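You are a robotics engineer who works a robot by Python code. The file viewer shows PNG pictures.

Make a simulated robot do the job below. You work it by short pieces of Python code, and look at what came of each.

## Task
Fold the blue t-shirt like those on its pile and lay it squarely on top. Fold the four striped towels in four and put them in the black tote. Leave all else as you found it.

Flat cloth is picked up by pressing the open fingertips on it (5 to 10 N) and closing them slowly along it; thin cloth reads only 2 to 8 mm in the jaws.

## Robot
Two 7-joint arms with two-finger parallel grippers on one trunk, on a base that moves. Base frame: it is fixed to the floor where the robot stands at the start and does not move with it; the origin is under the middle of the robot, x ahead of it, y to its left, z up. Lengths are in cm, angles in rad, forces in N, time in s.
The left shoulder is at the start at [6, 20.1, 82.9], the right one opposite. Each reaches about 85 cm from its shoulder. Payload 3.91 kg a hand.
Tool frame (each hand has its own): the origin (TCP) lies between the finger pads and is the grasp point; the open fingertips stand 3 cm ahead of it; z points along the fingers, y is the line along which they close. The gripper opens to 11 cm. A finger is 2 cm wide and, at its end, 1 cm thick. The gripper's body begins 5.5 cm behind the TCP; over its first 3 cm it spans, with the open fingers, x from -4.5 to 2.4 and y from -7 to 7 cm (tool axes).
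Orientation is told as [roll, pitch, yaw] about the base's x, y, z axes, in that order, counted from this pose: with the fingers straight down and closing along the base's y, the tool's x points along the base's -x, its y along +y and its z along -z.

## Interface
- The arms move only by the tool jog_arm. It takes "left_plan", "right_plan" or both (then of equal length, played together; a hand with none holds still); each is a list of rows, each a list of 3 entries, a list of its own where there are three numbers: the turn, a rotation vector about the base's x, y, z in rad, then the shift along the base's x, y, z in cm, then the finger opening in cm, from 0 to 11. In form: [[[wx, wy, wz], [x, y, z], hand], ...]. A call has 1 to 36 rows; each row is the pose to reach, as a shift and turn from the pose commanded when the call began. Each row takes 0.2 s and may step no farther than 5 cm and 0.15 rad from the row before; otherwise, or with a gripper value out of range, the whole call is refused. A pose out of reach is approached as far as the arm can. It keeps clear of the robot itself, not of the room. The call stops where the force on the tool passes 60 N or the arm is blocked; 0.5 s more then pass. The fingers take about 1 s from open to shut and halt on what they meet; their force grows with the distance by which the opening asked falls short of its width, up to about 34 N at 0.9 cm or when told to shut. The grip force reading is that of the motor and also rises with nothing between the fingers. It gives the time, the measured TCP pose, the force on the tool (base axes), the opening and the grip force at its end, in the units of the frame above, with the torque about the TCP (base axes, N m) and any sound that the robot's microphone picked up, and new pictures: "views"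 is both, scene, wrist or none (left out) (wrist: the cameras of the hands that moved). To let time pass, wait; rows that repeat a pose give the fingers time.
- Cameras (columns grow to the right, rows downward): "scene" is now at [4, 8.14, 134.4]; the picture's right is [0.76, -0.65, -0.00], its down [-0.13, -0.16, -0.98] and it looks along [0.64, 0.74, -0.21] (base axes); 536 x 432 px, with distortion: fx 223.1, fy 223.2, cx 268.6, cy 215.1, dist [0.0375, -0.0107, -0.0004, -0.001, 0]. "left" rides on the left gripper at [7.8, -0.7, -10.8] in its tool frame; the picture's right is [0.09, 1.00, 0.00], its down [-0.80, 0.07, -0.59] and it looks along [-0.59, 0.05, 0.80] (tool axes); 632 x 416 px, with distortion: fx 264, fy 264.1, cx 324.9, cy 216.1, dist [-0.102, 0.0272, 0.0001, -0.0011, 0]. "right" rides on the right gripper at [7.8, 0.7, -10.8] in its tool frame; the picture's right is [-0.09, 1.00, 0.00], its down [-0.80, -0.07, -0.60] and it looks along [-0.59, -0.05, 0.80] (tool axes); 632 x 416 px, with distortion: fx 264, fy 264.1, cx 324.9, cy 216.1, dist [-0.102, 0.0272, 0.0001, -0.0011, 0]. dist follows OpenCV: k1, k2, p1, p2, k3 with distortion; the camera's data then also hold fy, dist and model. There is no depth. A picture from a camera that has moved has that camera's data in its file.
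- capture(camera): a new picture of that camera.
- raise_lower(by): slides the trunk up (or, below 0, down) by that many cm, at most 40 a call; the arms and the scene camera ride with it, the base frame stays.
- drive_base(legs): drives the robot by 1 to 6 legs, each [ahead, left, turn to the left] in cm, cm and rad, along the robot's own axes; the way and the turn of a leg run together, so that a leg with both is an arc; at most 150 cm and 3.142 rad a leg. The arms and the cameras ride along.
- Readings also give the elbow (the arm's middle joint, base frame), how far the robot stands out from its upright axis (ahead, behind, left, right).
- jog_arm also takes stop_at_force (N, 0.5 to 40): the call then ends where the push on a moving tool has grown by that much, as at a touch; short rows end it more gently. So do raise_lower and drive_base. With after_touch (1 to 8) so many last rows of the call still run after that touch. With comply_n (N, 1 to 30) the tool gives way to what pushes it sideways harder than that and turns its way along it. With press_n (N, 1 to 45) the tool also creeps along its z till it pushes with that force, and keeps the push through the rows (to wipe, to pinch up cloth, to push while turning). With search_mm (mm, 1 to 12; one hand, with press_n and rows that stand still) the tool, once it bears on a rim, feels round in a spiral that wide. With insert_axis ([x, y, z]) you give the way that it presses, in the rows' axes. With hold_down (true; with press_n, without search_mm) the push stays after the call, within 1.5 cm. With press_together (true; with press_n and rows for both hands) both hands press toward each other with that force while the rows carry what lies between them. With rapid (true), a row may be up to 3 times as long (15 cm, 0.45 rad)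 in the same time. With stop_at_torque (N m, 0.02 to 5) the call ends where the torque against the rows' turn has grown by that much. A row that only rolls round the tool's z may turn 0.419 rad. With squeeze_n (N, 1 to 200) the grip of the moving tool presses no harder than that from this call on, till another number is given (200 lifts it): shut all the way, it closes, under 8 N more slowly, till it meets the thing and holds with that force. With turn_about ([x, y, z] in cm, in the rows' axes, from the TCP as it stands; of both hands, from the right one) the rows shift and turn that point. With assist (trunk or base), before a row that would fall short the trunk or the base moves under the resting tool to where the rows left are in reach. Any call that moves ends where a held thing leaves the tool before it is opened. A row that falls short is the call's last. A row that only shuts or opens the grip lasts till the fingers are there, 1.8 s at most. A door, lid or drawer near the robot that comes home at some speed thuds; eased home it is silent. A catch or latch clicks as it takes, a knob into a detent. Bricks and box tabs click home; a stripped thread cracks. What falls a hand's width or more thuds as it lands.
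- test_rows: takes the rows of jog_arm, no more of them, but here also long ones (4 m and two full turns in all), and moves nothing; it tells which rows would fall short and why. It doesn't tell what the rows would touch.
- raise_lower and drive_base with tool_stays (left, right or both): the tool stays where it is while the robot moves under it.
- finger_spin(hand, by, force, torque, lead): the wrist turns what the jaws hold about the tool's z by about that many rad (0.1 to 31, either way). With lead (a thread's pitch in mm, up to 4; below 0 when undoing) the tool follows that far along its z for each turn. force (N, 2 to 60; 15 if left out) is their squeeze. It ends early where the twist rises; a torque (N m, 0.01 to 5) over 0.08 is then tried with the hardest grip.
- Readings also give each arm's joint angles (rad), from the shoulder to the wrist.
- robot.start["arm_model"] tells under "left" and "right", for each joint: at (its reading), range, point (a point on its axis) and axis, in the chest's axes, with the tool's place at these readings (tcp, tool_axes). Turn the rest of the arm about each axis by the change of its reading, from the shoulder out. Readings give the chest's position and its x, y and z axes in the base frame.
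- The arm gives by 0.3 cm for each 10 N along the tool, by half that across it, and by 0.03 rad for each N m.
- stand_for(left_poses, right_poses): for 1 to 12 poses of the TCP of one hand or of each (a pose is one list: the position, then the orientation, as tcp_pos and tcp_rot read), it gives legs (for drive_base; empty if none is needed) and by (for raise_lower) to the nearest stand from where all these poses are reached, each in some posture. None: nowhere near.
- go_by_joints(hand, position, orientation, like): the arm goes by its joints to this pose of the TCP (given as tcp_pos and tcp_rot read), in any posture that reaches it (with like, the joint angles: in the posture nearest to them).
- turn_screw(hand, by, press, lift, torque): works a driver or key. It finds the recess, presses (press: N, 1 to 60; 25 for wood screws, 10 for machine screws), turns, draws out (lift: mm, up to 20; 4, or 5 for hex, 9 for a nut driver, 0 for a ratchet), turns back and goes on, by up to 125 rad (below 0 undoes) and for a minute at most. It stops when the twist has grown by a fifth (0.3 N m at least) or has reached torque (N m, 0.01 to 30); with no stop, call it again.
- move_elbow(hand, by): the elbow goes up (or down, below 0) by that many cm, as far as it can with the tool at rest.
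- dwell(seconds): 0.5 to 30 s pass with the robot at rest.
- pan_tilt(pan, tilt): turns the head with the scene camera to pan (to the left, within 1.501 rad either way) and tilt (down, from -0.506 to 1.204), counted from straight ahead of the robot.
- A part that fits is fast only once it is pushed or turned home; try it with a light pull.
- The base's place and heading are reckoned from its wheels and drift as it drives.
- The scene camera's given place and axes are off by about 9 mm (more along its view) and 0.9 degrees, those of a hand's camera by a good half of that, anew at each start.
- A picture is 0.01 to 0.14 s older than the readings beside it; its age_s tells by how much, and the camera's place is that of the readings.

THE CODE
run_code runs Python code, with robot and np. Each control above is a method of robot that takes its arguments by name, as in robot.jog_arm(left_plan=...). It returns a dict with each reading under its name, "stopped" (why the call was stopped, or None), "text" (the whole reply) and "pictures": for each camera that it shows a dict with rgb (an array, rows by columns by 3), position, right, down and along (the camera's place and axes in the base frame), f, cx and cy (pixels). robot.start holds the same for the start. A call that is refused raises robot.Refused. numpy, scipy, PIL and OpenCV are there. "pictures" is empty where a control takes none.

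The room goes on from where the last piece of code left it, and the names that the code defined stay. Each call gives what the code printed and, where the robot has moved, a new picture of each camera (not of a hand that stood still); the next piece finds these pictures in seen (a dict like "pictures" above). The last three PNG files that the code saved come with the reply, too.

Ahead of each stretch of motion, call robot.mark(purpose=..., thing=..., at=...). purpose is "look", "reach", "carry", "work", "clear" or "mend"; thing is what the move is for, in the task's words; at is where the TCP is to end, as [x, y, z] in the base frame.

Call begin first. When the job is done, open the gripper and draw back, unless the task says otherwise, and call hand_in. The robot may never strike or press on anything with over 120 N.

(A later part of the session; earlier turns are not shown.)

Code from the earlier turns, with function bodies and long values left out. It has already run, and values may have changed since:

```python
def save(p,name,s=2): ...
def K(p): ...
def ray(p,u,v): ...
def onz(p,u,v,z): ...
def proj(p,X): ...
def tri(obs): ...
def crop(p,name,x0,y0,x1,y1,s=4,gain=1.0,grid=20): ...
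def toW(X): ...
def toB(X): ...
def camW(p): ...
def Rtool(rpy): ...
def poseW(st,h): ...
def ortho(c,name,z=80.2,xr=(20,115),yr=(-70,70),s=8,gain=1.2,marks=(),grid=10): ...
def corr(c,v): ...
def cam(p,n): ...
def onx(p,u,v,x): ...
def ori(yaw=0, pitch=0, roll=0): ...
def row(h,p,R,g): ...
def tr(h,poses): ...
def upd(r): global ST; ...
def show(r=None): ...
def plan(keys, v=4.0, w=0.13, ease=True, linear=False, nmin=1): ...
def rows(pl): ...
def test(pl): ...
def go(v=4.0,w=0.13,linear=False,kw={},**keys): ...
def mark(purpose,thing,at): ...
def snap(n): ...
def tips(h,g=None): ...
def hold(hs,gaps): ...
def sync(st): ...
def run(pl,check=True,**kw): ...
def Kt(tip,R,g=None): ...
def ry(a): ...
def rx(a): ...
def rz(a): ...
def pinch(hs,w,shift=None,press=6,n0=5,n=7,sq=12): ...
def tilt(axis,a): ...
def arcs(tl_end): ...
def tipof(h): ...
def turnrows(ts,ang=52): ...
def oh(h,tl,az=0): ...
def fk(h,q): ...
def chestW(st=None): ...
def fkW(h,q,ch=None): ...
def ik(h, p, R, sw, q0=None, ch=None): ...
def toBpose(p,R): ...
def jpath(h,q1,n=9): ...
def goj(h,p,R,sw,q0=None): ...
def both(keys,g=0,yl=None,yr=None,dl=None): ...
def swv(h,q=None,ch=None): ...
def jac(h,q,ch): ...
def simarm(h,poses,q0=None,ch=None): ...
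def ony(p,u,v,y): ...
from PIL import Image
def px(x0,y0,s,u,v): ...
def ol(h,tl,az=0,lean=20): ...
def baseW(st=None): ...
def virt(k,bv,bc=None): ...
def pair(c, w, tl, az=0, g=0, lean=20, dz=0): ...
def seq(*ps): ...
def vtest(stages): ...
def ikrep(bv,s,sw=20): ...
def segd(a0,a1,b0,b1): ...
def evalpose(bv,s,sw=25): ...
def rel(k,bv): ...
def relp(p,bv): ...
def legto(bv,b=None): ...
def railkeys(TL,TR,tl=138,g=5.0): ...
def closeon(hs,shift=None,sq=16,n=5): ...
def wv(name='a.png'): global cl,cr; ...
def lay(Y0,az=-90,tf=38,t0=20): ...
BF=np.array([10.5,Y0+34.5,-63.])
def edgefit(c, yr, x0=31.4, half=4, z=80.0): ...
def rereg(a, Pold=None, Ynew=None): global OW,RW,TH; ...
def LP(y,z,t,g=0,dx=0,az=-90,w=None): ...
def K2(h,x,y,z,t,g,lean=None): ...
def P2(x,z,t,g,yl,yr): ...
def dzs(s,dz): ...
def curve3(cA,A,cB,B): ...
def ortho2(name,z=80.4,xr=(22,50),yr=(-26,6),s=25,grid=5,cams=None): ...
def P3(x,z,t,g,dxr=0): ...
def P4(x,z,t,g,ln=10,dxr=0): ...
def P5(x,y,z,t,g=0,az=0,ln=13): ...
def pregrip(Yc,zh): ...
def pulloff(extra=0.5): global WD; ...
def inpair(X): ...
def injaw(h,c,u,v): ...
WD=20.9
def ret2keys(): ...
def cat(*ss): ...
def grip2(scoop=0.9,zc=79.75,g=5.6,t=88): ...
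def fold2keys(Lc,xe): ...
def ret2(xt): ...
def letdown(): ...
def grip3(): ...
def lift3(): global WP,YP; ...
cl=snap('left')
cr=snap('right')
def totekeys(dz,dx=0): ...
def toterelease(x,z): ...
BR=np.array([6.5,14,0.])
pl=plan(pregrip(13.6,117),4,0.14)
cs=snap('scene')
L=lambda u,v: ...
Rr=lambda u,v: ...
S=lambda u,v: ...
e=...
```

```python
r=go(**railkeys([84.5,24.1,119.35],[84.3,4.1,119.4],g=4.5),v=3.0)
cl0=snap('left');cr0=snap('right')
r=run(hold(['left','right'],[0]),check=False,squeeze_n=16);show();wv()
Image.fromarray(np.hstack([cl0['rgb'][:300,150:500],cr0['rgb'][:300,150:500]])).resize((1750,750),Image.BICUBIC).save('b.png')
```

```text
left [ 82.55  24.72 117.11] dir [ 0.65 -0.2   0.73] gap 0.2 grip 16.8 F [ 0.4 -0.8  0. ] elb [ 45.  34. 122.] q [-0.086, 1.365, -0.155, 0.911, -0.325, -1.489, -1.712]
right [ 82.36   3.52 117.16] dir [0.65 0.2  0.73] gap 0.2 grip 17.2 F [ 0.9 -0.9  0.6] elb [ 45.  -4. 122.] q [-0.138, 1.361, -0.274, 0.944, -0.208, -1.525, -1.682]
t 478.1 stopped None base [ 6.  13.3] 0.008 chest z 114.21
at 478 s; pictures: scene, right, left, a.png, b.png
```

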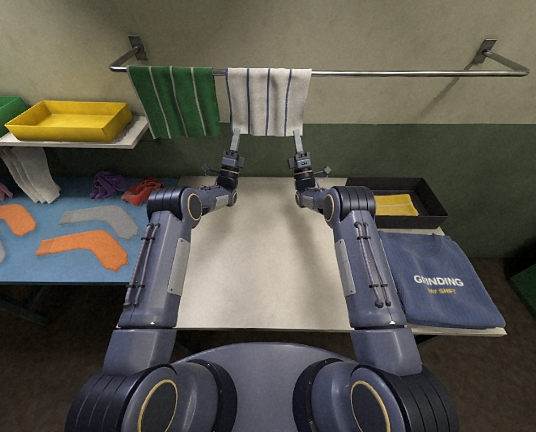

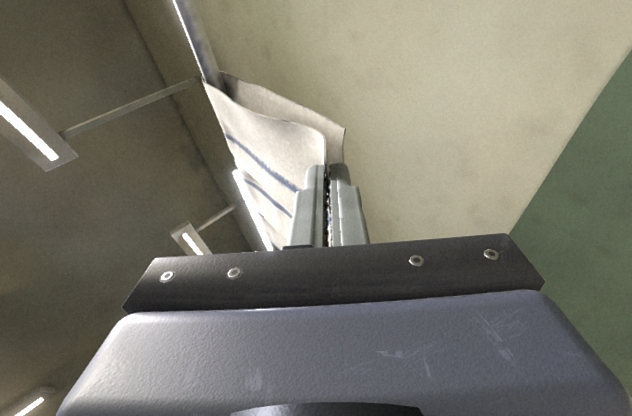

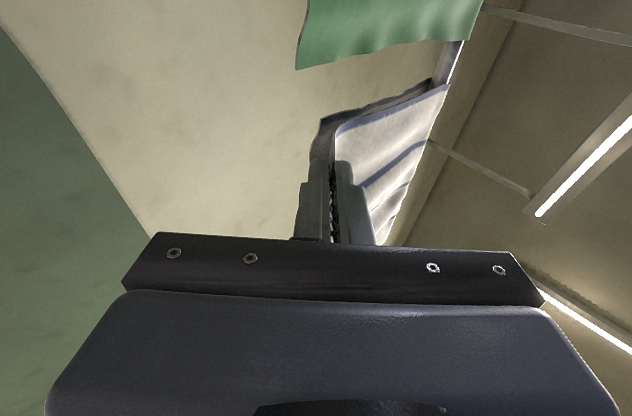

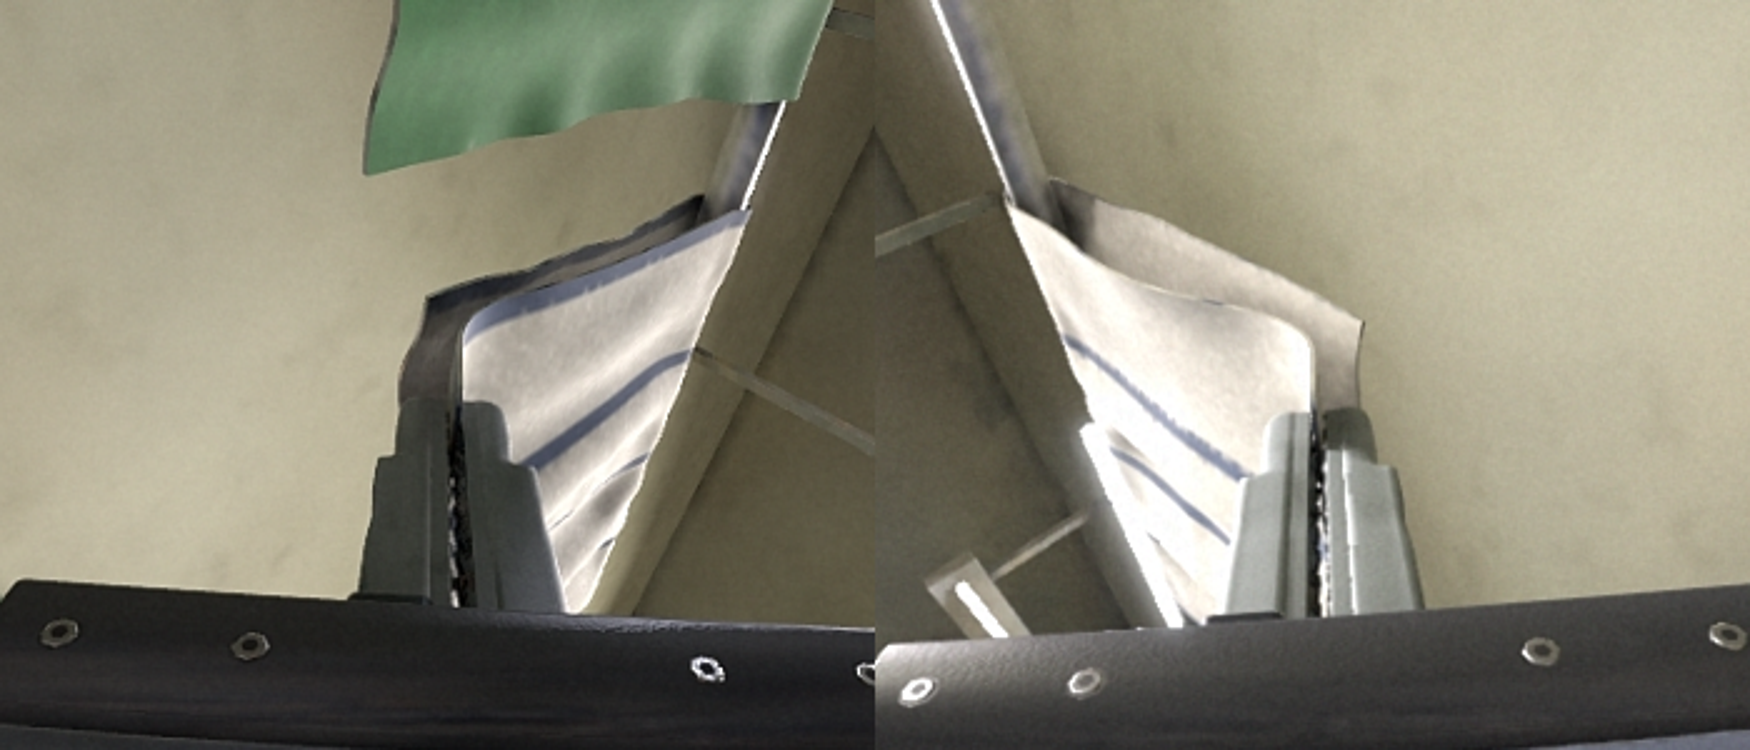

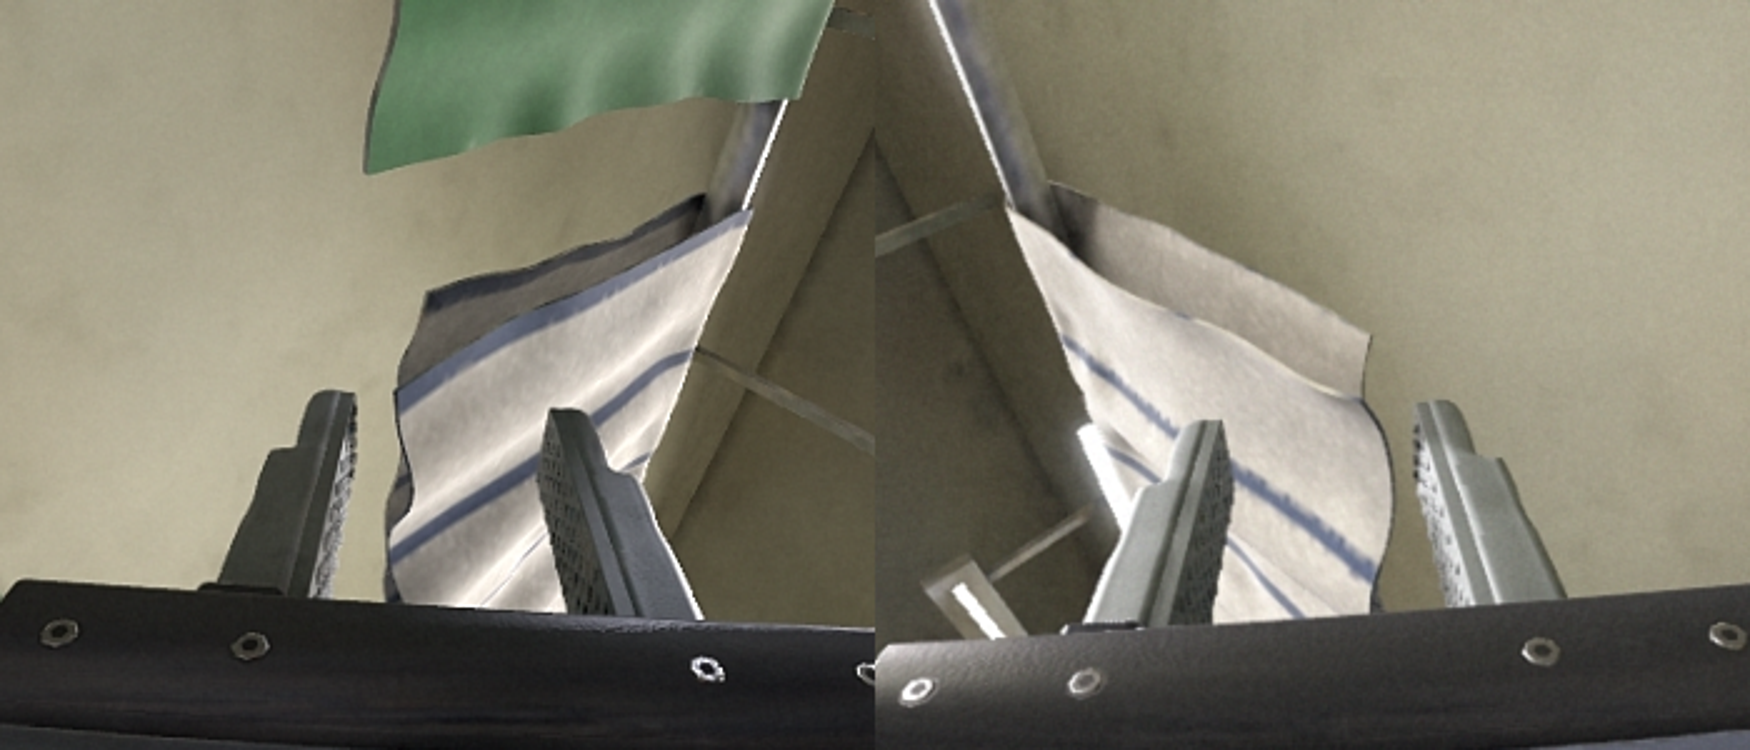

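```python
mark('carry','white striped towel',[42.3,5,123])
pulloff(0.8);print(WD)
r=upd(robot.drive_base(legs=[legto(BF)]));show()
cs=snap('scene');cl=snap('left');cr=snap('right')
E=[edgefit(cs,(-9,19)),edgefit(cl,(-25,25)),edgefit(cr,(-28,10))];print(E)
crop(cs,'a.png',145,140,335,280,6,gain=1.2)
Image.fromarray(np.hstack([cl['rgb'][:200,200:400],cr['rgb'][:200,280:480]])).resize((1600,800),Image.BICUBIC).save('b.png')
```

```text
20.773329377294704
left [ 39.44   0.77 129.8 ] dir [-0.04 -0.4  -0.92] gap 0.2 grip 16.9 F [-0.  -0.6 -0.4] elb [ 26.  37. 148.] q [-1.761, 0.506, -1.758, 1.63, 0.38, 1.269, -1.669]
right [ 19.73  -9.04 129.81] dir [ 0.33 -0.2  -0.92] gap 0.2 grip 17.6 F [ 0.4  0.1 -0.2] elb [ -1.  23. 147.] q [-1.777, 0.511, -1.752, 1.632, 0.363, 1.267, -1.623]
t 487.7 stopped None base [10.4 31.9] -1.1 chest z 114.26
[(array([-1.85000e-02,  3.19633e+01]), 26, 0.03), (array([-2.17000e-02,  3.21169e+01]), 25, 0.03), (array([-1.93000e-02,  3.20709e+01]), 28, 0.03)]
at 488 s; pictures: scene, right, left, a.png, b.png
```

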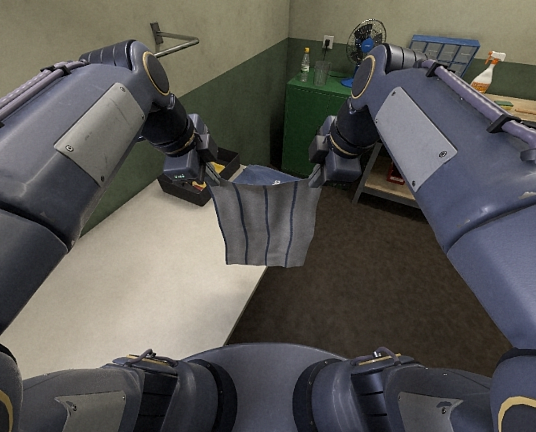

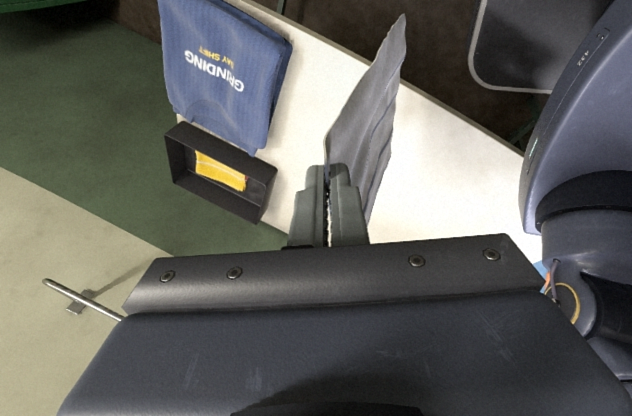

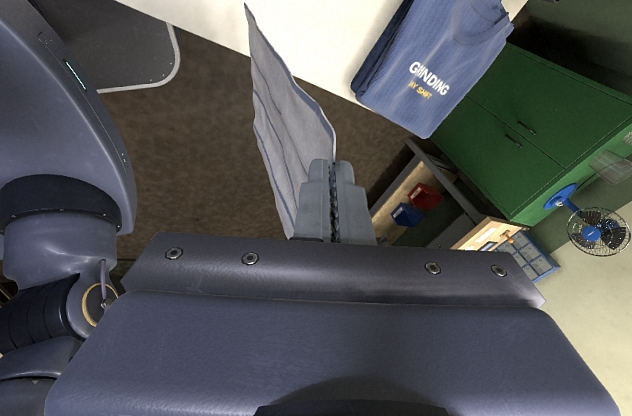

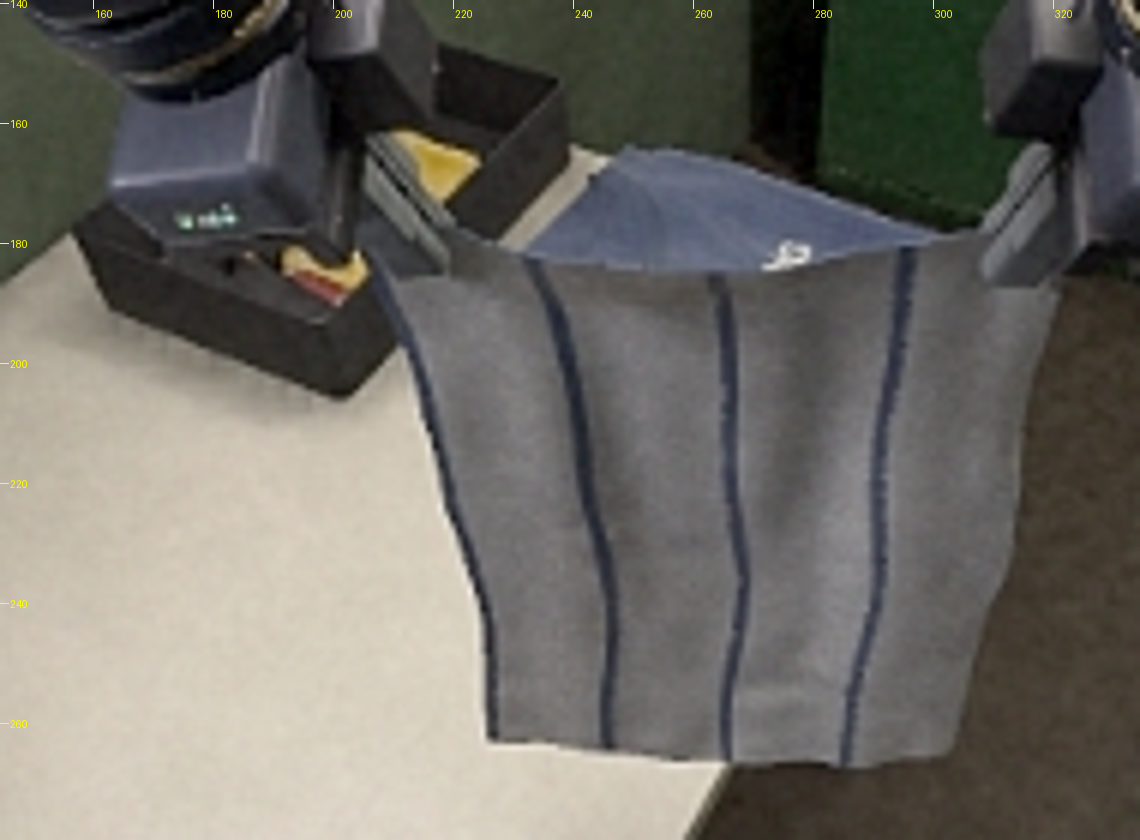

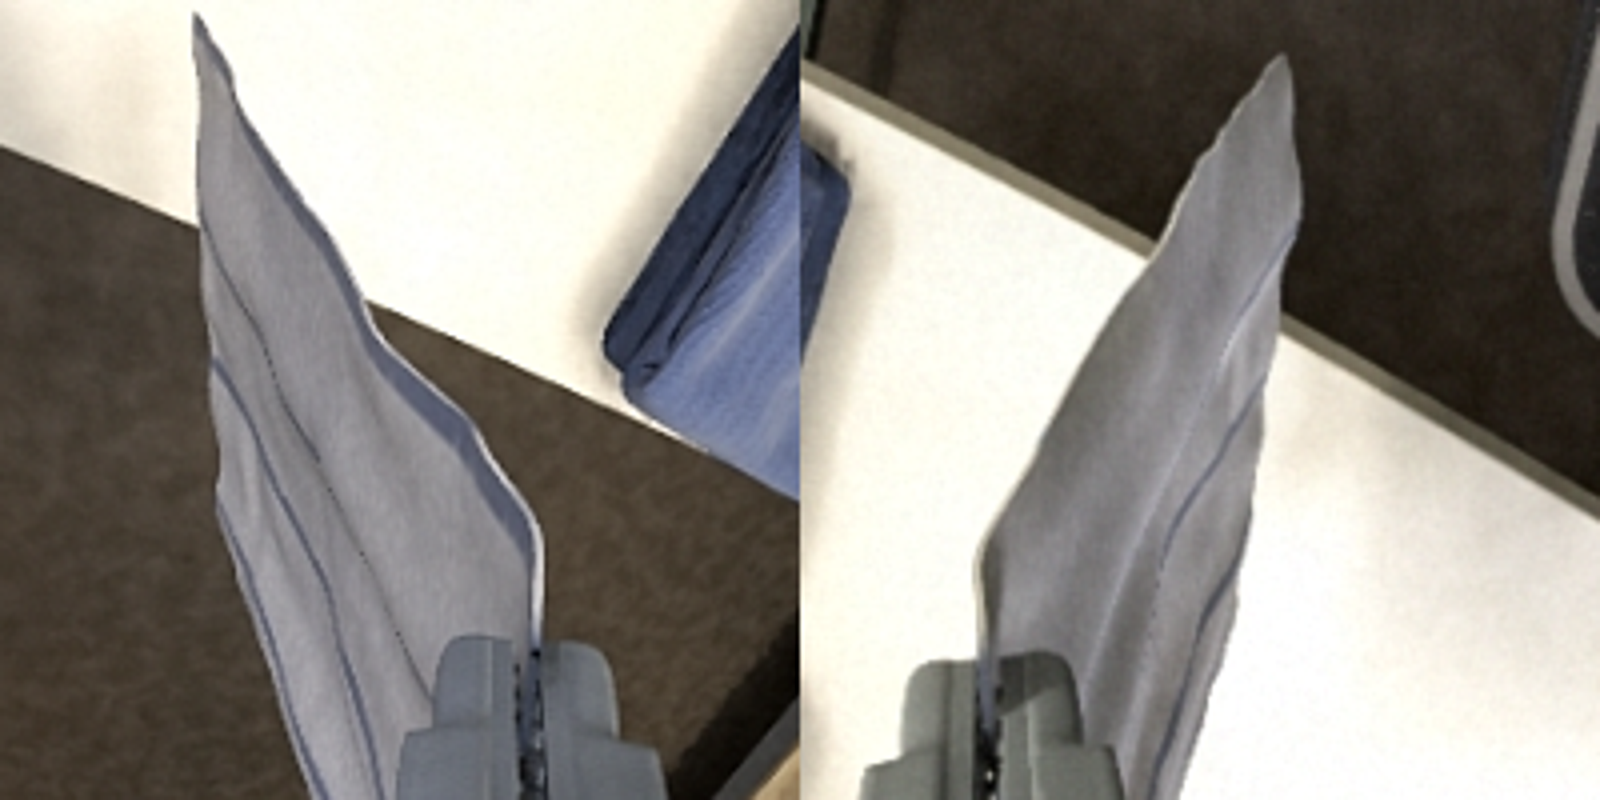

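```python
S=lambda u,v:(cs,*px(145,140,6,u,v));L=lambda u,v:(cl,*px(200,0,4,u,v));Rr=lambda u,v:(cr,*px(280,0,4,u-800,v))
for o in([S(487,741),L(196,12)],[S(951,752),Rr(1284,53)]):
    X,e=tri(o);print(inpair(X),np.round(e,2))
for uv in[(487,741),(608,749),(727,762),(846,766),(951,752)]: print(inpair(onz(*S(*uv),91.3)))
print('hem',[inpair(onz(*S(*uv),128.3)) for uv in[(533,256),(716,273),(907,247)]])
P1=onz(*S(343,400),80);print(P1)
rereg([-0.02,32.07],P1,-24.4)
```

```text
[  0.1  13.1 -36.1] [0.15 0.15]
[  0.5 -12.6 -37. ] [0.26 0.26]
[ -0.2  13.1 -35.7]
[ -0.5   6.4 -35.7]
[ -1.2  -0.2 -35.7]
[ -1.3  -6.8 -35.7]
[ -0.4 -12.6 -35.7]
hem [array([-1.9,  6.2,  1.3]), array([-2.6,  0. ,  1.3]), array([-1.2, -6.5,  1.3])]
[ 73.73667088 -23.18769611  80.        ]
base now [ 10.4  31.9 -64.2]
at 488 s; pictures: none, as the robot has not moved
```

```python
mark('work','white striped towel',[42.6,-25,99])
XC=42.6;WD=21.0;Y0=-2.0
def lay1(Y0,d=0): return seq(LP(Y0+7,120+d,15),LP(Y0+2,115.5+d,15),LP(Y0-8,109.5+d,17),LP(Y0-24,96.5+d,22))
def ret1(Yh,dx,dyl=0):
    return seq(LP(Yh-18.7,96.5,22,dx=0.4*dx),LP(Yh-13,92.3,24,dx=0.8*dx),LP(Yh-7.5,87,27,dx=dx),LP(Yh-3.2,82.7,29,dx=dx))
print(robot.test_rows(**rows(cat(lay1(Y0,0.4),ret1(Y0+1.7,-1),seq(LP(Y0+1,83.8,26,3.6,dx=-1)))))['text'])
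pl=plan(lay1(Y0,0.4),2.6,0.1);run(pl);show()
cs=snap('scene');cl=snap('left');cr=snap('right')
ortho2('o.png',z=80.2,xr=(24,60),yr=(-24,6),s=20,cams=(cs,cl,cr))
```

```text
every row is in reach
left [ 53.77 -24.87  99.63] dir [-0.21 -0.36 -0.91] gap 0.2 grip 17.2 F [-0.2 -0.4  0. ] elb [ 40.   7. 129.] q [-0.304, 1.206, -0.799, 0.852, 0.857, 1.087, -2.433]
right [ 31.52 -24.84  99.61] dir [ 0.21 -0.37 -0.91] gap 0.2 grip 17.5 F [0.4 0.2 0.3] elb [ 12.   1. 138.] q [-0.613, 0.935, -0.497, 1.504, -0.086, 0.438, -0.803]
t 495.6 stopped None base [10.4 31.9] -1.12 chest z 114.27
at 496 s; pictures: scene, right, left, o.png
```

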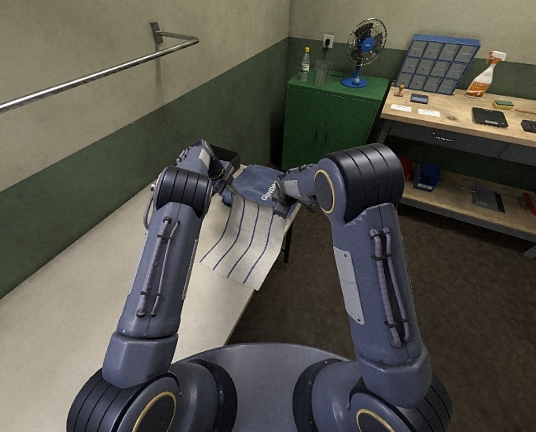

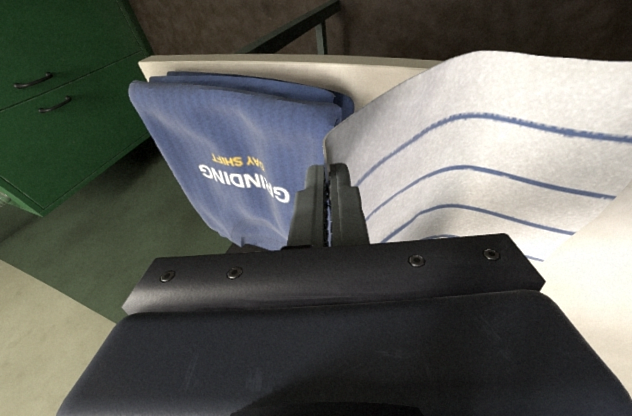

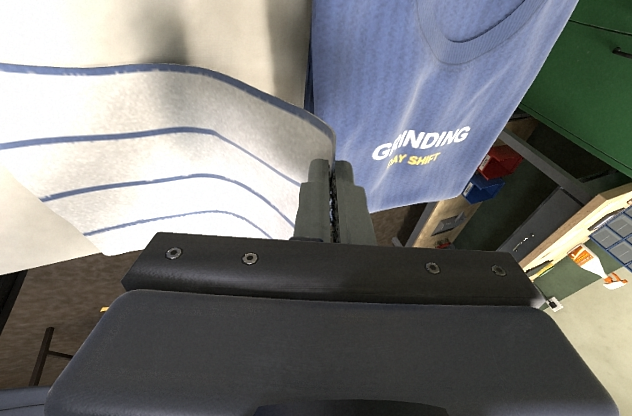

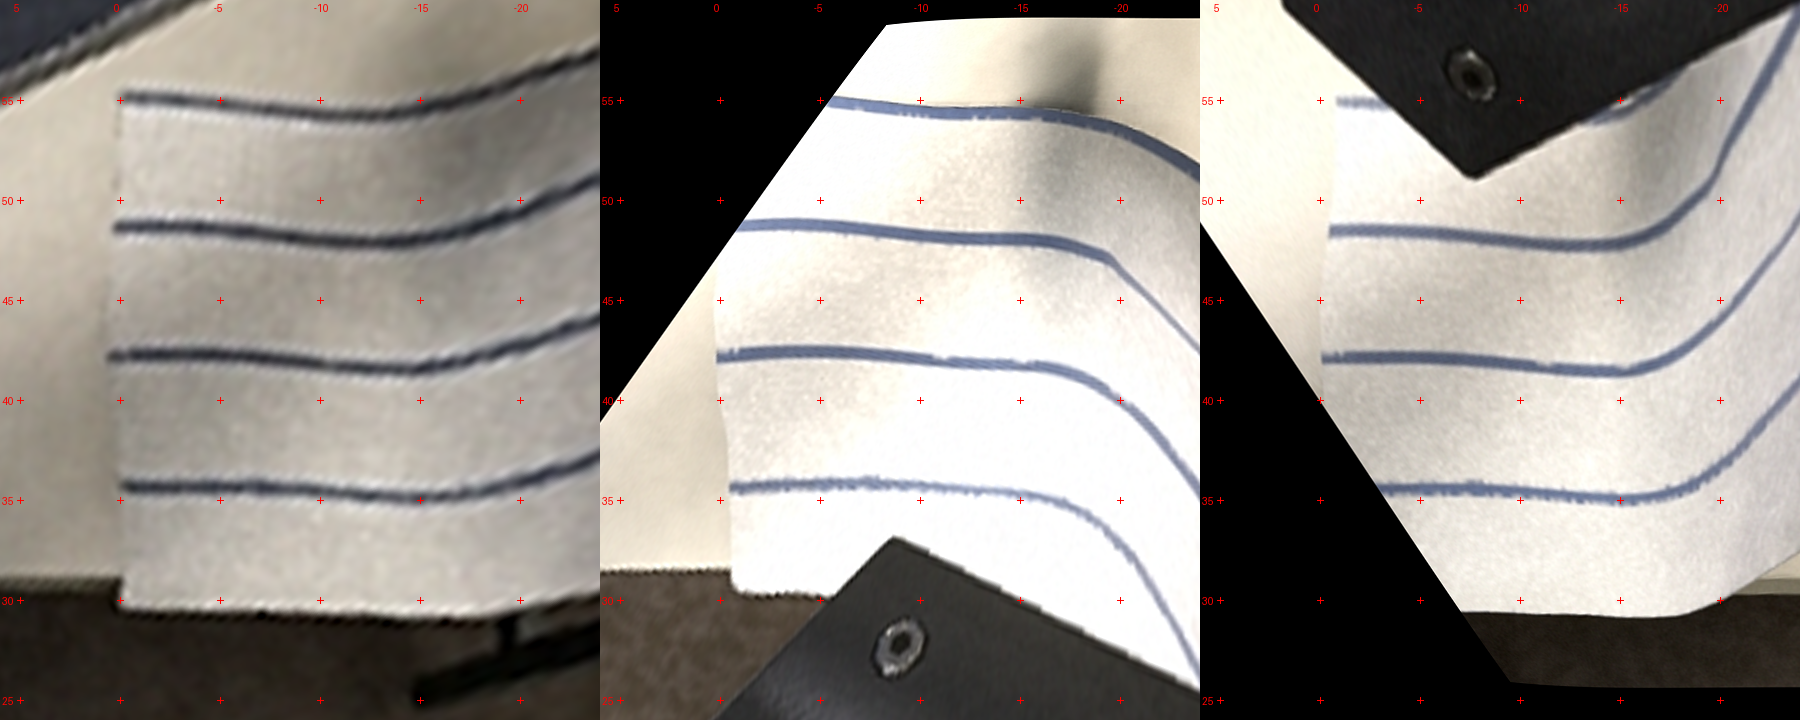

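```python
mark('work','white striped towel',[42.6,-2,85.3])
def ret1(Yh,dx,daz=-2.0):
    # daz turns the line of the tips so that the near hand goes a little farther
    return seq(LP(Yh-18.7,96.6,22,dx=0.4*dx),LP(Yh-13,92.4,24,dx=0.8*dx,az=-90-0.3*daz),LP(Yh-7.4,87,27,dx=dx,az=-90-0.7*daz),LP(Yh-2.75,82.7,29,dx=dx,az=-90-daz))
s=ret1(-0.7,0,daz=-2.0);print([(s[h][-1][0]+3*s[h][-1][1][:,2]).round(1) for h in s])
pl=plan(s,2.4,0.1);print(len(pl['left']),test(pl))
```

```text
[array([53.1, -3.1, 82.7]), array([32.1, -3.8, 82.7])]
14 every row is in reach
at 496 s; pictures: scene
```

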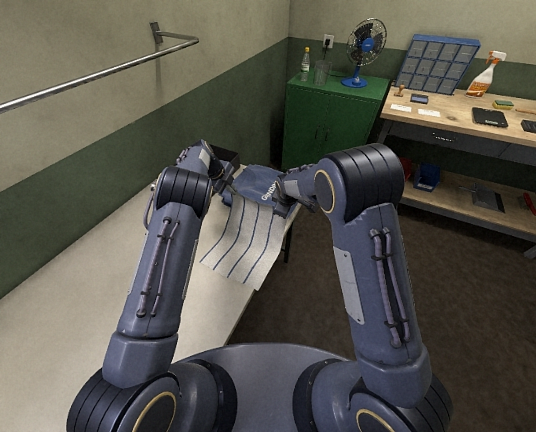

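```python
s=ret1(-0.7,0,daz=2.0);print([(s[h][-1][0]+3*s[h][-1][1][:,2]).round(1) for h in s])
pl=plan(s,2.4,0.1);run(pl);show()
cs=snap('scene');wv()
ortho2('o.png',z=80.6,xr=(24,60),yr=(-24,6),s=20,cams=(cs,cl,cr))
```

```text
[array([53.1, -3.8, 82.7]), array([32.1, -3.1, 82.7])]
left [53.79 -2.37 85.29] dir [-0.22 -0.47 -0.85] gap 0.2 grip 16.6 F [-0.2 -0.6  0.1] elb [ 59.  23. 130.] q [0.494, 0.897, 0.154, 1.794, 0.461, 0.208, -3.03]
right [31.52 -1.6  85.27] dir [ 0.19 -0.48 -0.86] gap 0.2 grip 17.2 F [ 0.6 -0.3  0.2] elb [ 25.  23. 130.] q [-1.307, 1.408, -0.641, 1.986, 0.19, -0.099, -0.267]
t 499.1 stopped None base [10.4 31.9] -1.12 chest z 114.3
at 499 s; pictures: scene, right, left, a.png, o.png
```

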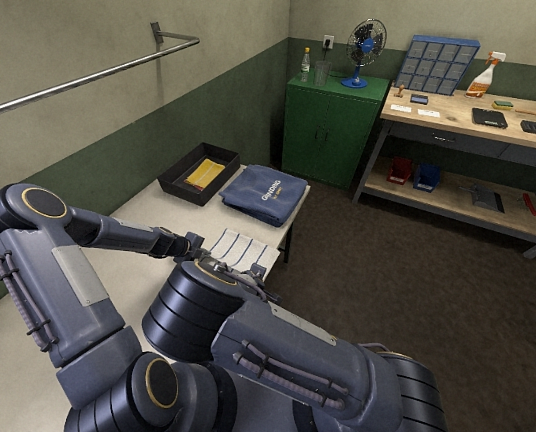

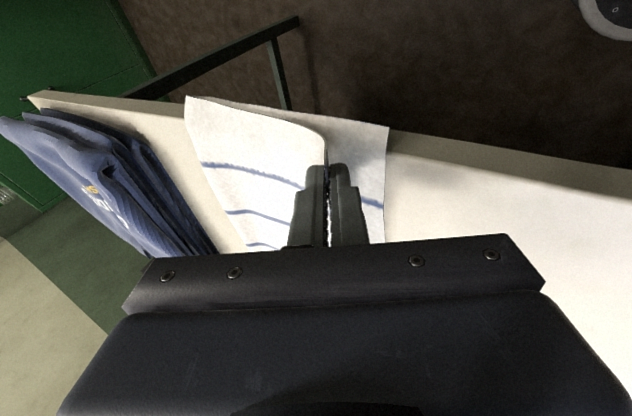

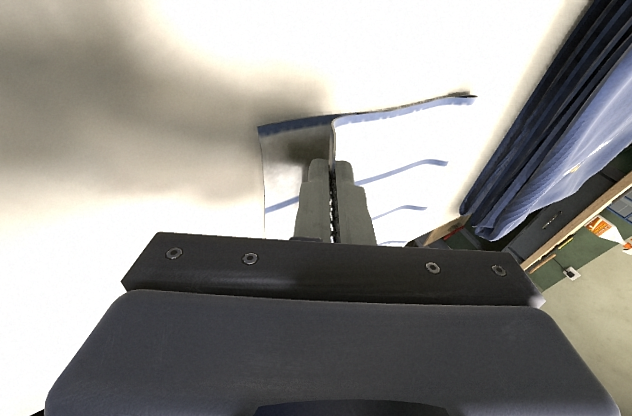

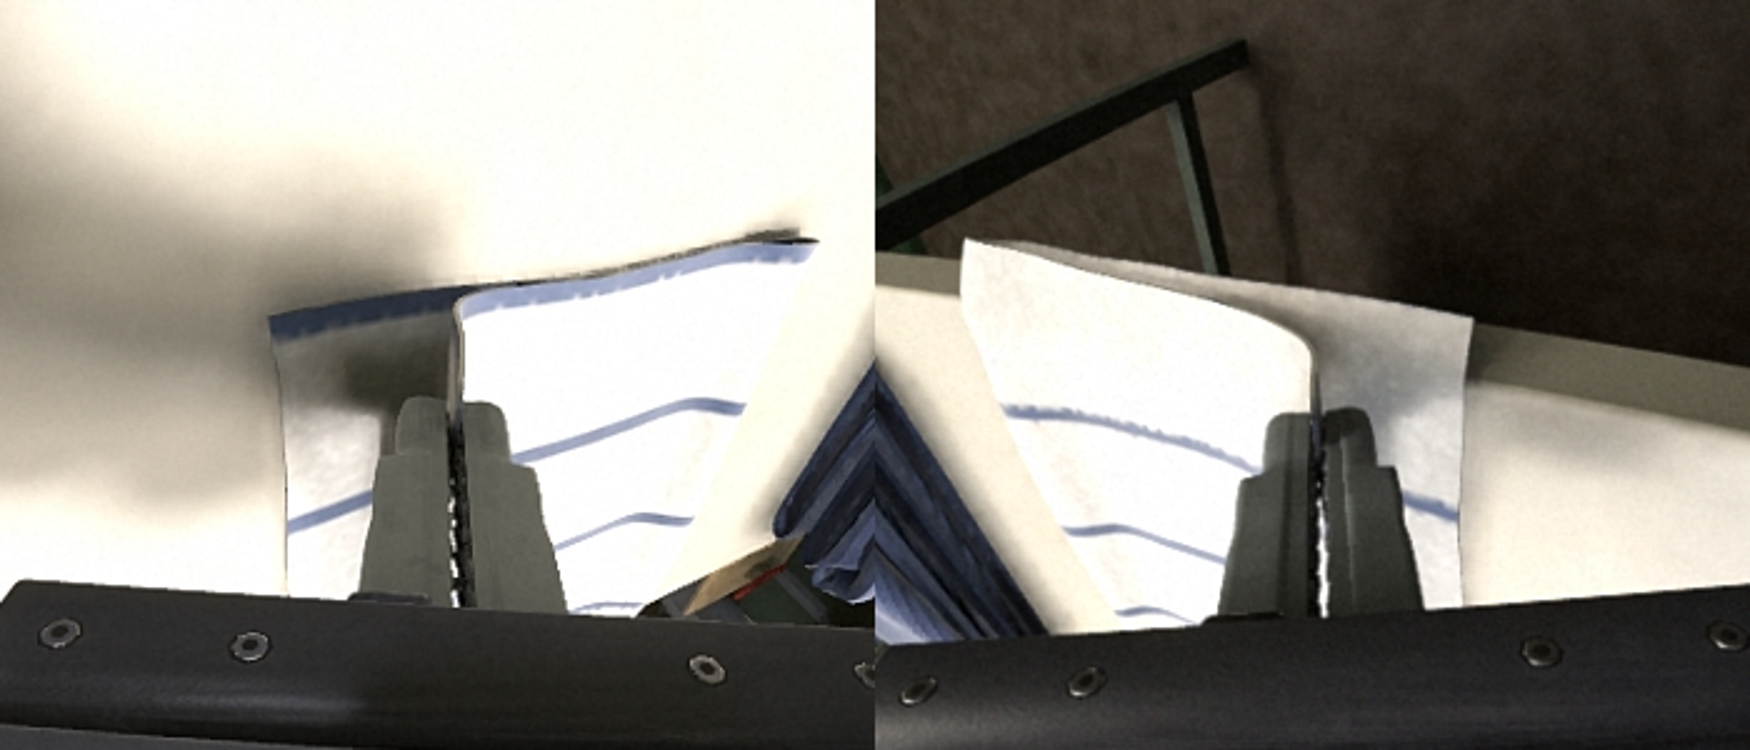

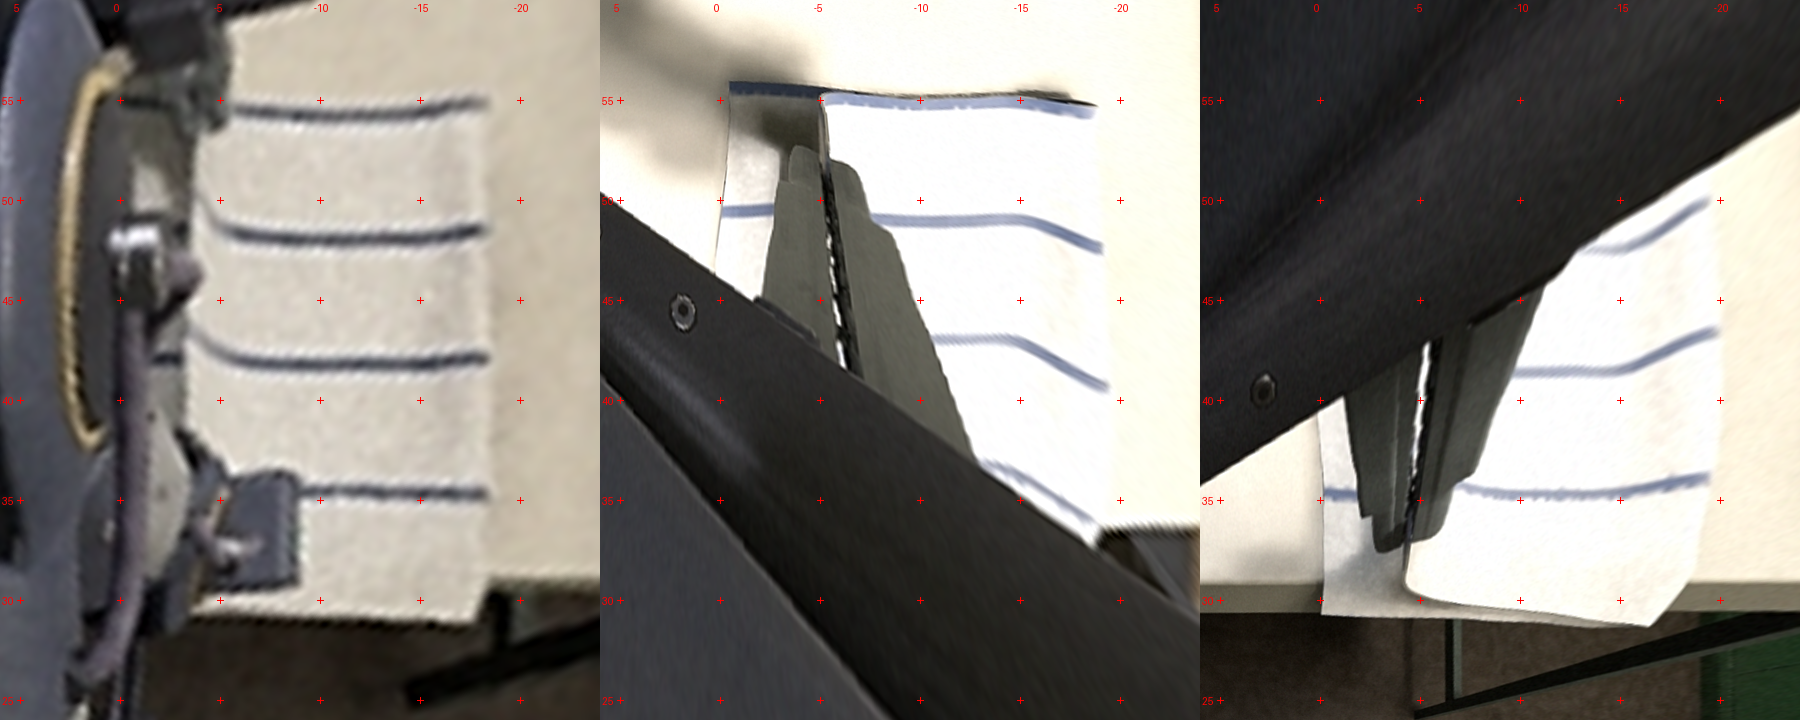

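```python
mark('clear','white striped towel',[41,-3,97])
def release1(Yh,dx):
    s=seq(LP(Yh-0.7,83.8,25,g=3.6,dx=dx,az=-91),LP(Yh,88,19,g=4.5,dx=dx),LP(Yh-3,94,15,g=5,dx=dx-1.5))
    print(robot.test_rows(**rows(s))['text'])
    r=run(hold(['left','right'],[2.6]),check=False,squeeze_n=200)
    pl=plan(s,2.5,0.1);run(pl);show()
release1(-0.7,0)
cs=snap('scene');wv()
ortho2('o.png',z=80.5,xr=(24,60),yr=(-24,6),s=20,cams=(cs,cl,cr))
```

```text
every row is in reach
left [52.25 -2.88 96.89] dir [-0.21 -0.26 -0.94] gap 4.9 grip 0.1 F [ 0.  -0.4 -0.1] elb [ 49.  22. 140.] q [0.035, 0.635, -0.173, 1.759, 0.154, 0.609, -2.363]
right [29.87 -2.93 96.83] dir [ 0.21 -0.25 -0.95] gap 4.9 grip 0.1 F [0.4 0.2 0.1] elb [ 13.  13. 143.] q [-1.068, 0.857, -0.548, 2.042, -0.017, 0.234, -0.476]
t 502.8 stopped None base [10.4 31.9] -1.12 chest z 114.28
at 503 s; pictures: scene, right, left, a.png, o.png
```

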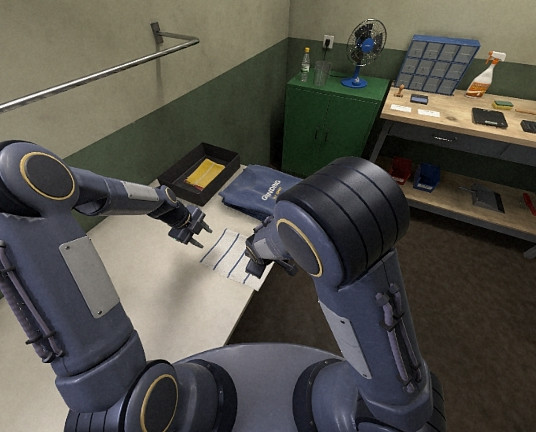

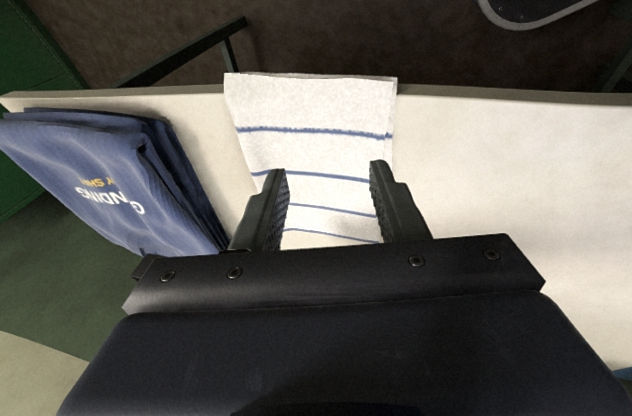

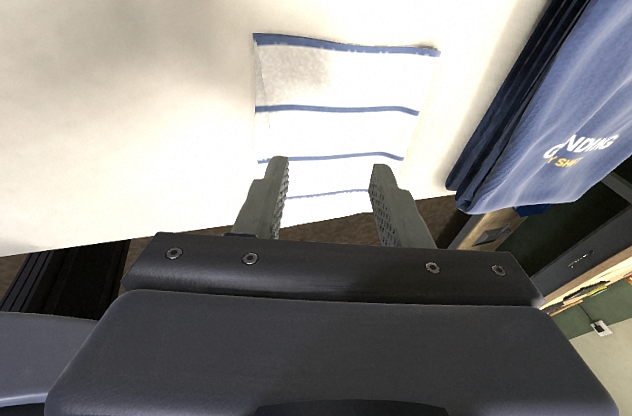

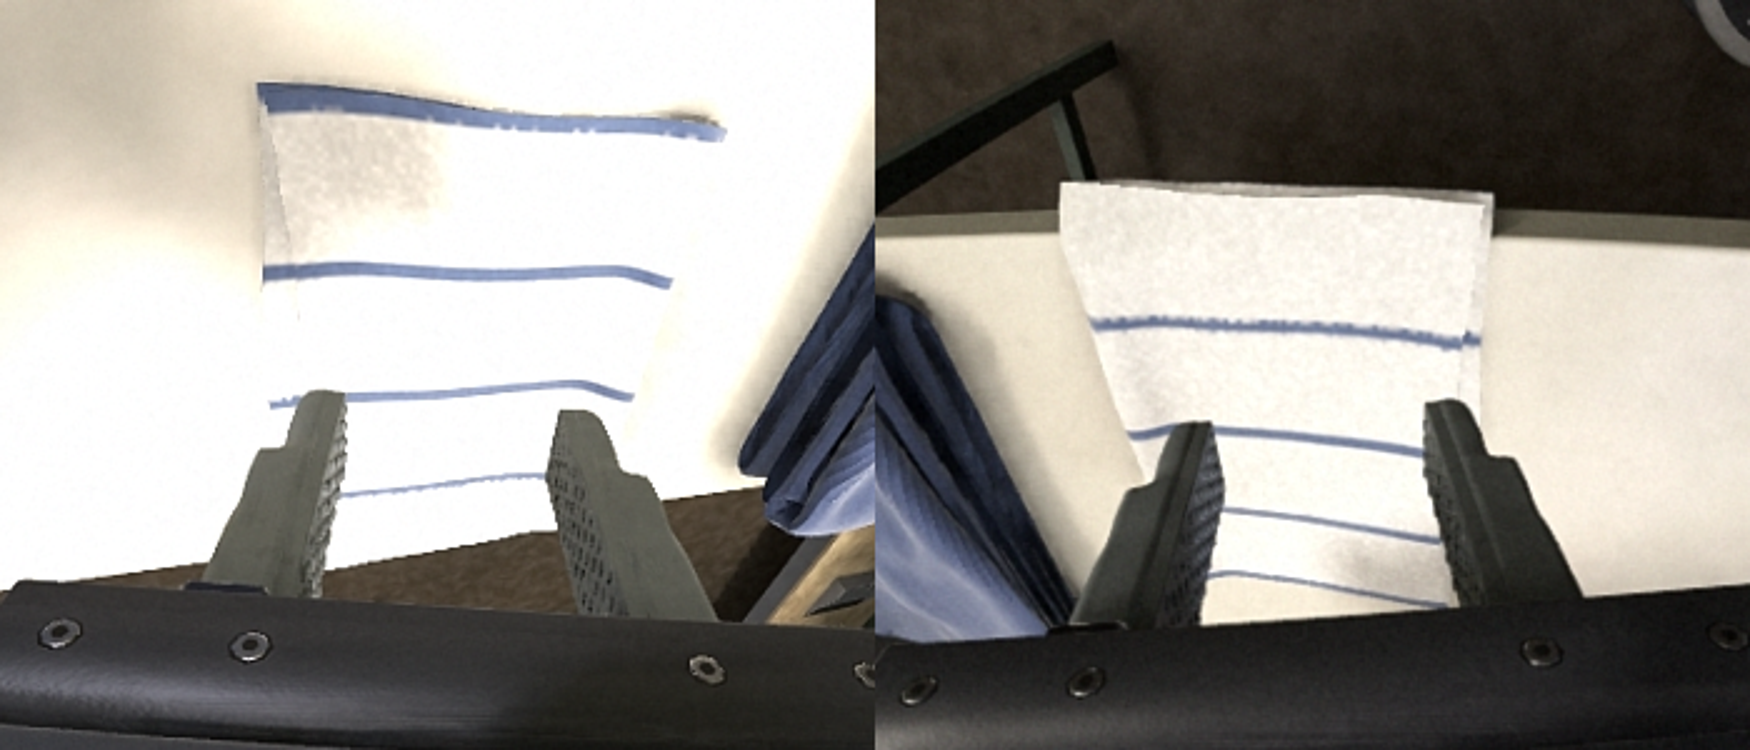

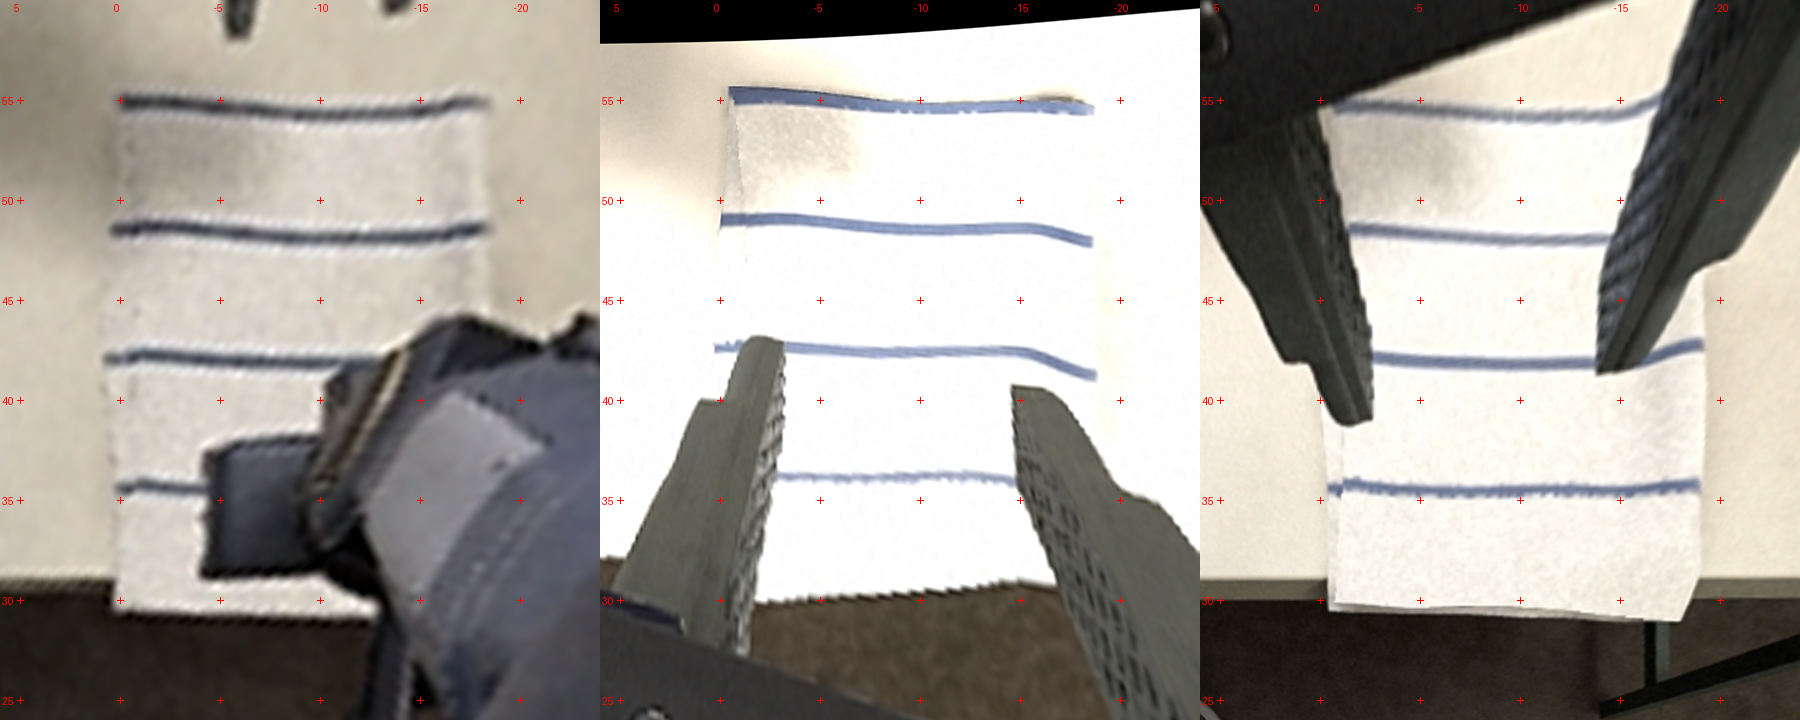

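```python
mark('reach','white striped towel',[28,-9.6,81])
B2=np.array([-25.3,-9.8,0.])
r=upd(robot.drive_base(legs=[legto(B2)]));show()
cs=snap('scene');e=edgefit(cs,(-25,55));print(e)
crop(cs,'a.png',230,120,400,260,6,gain=1.2)
```

```text
left [26.32 12.51 96.87] dir [ 0.13 -0.3  -0.94] gap 4.9 grip 0.1 F [ 0.3 -0.1 -0.1] elb [  3.  21. 140.] q [0.028, 0.635, -0.178, 1.759, 0.148, 0.609, -2.356]
right [16.05 -7.33 96.86] dir [ 0.32  0.07 -0.95] gap 4.9 grip 0.1 F [-0.1  0.2  0.1] elb [ -6. -15. 143.] q [-1.07, 0.857, -0.548, 2.04, -0.017, 0.236, -0.476]
t 506.1 stopped None base [-23.7  -7.8] -0.025 chest z 114.28
  ! cut short: leg 1
(array([1.77000e-02, 3.14603e+01]), 44, 0.04)
at 506 s; pictures: scene, right, left, a.png
```

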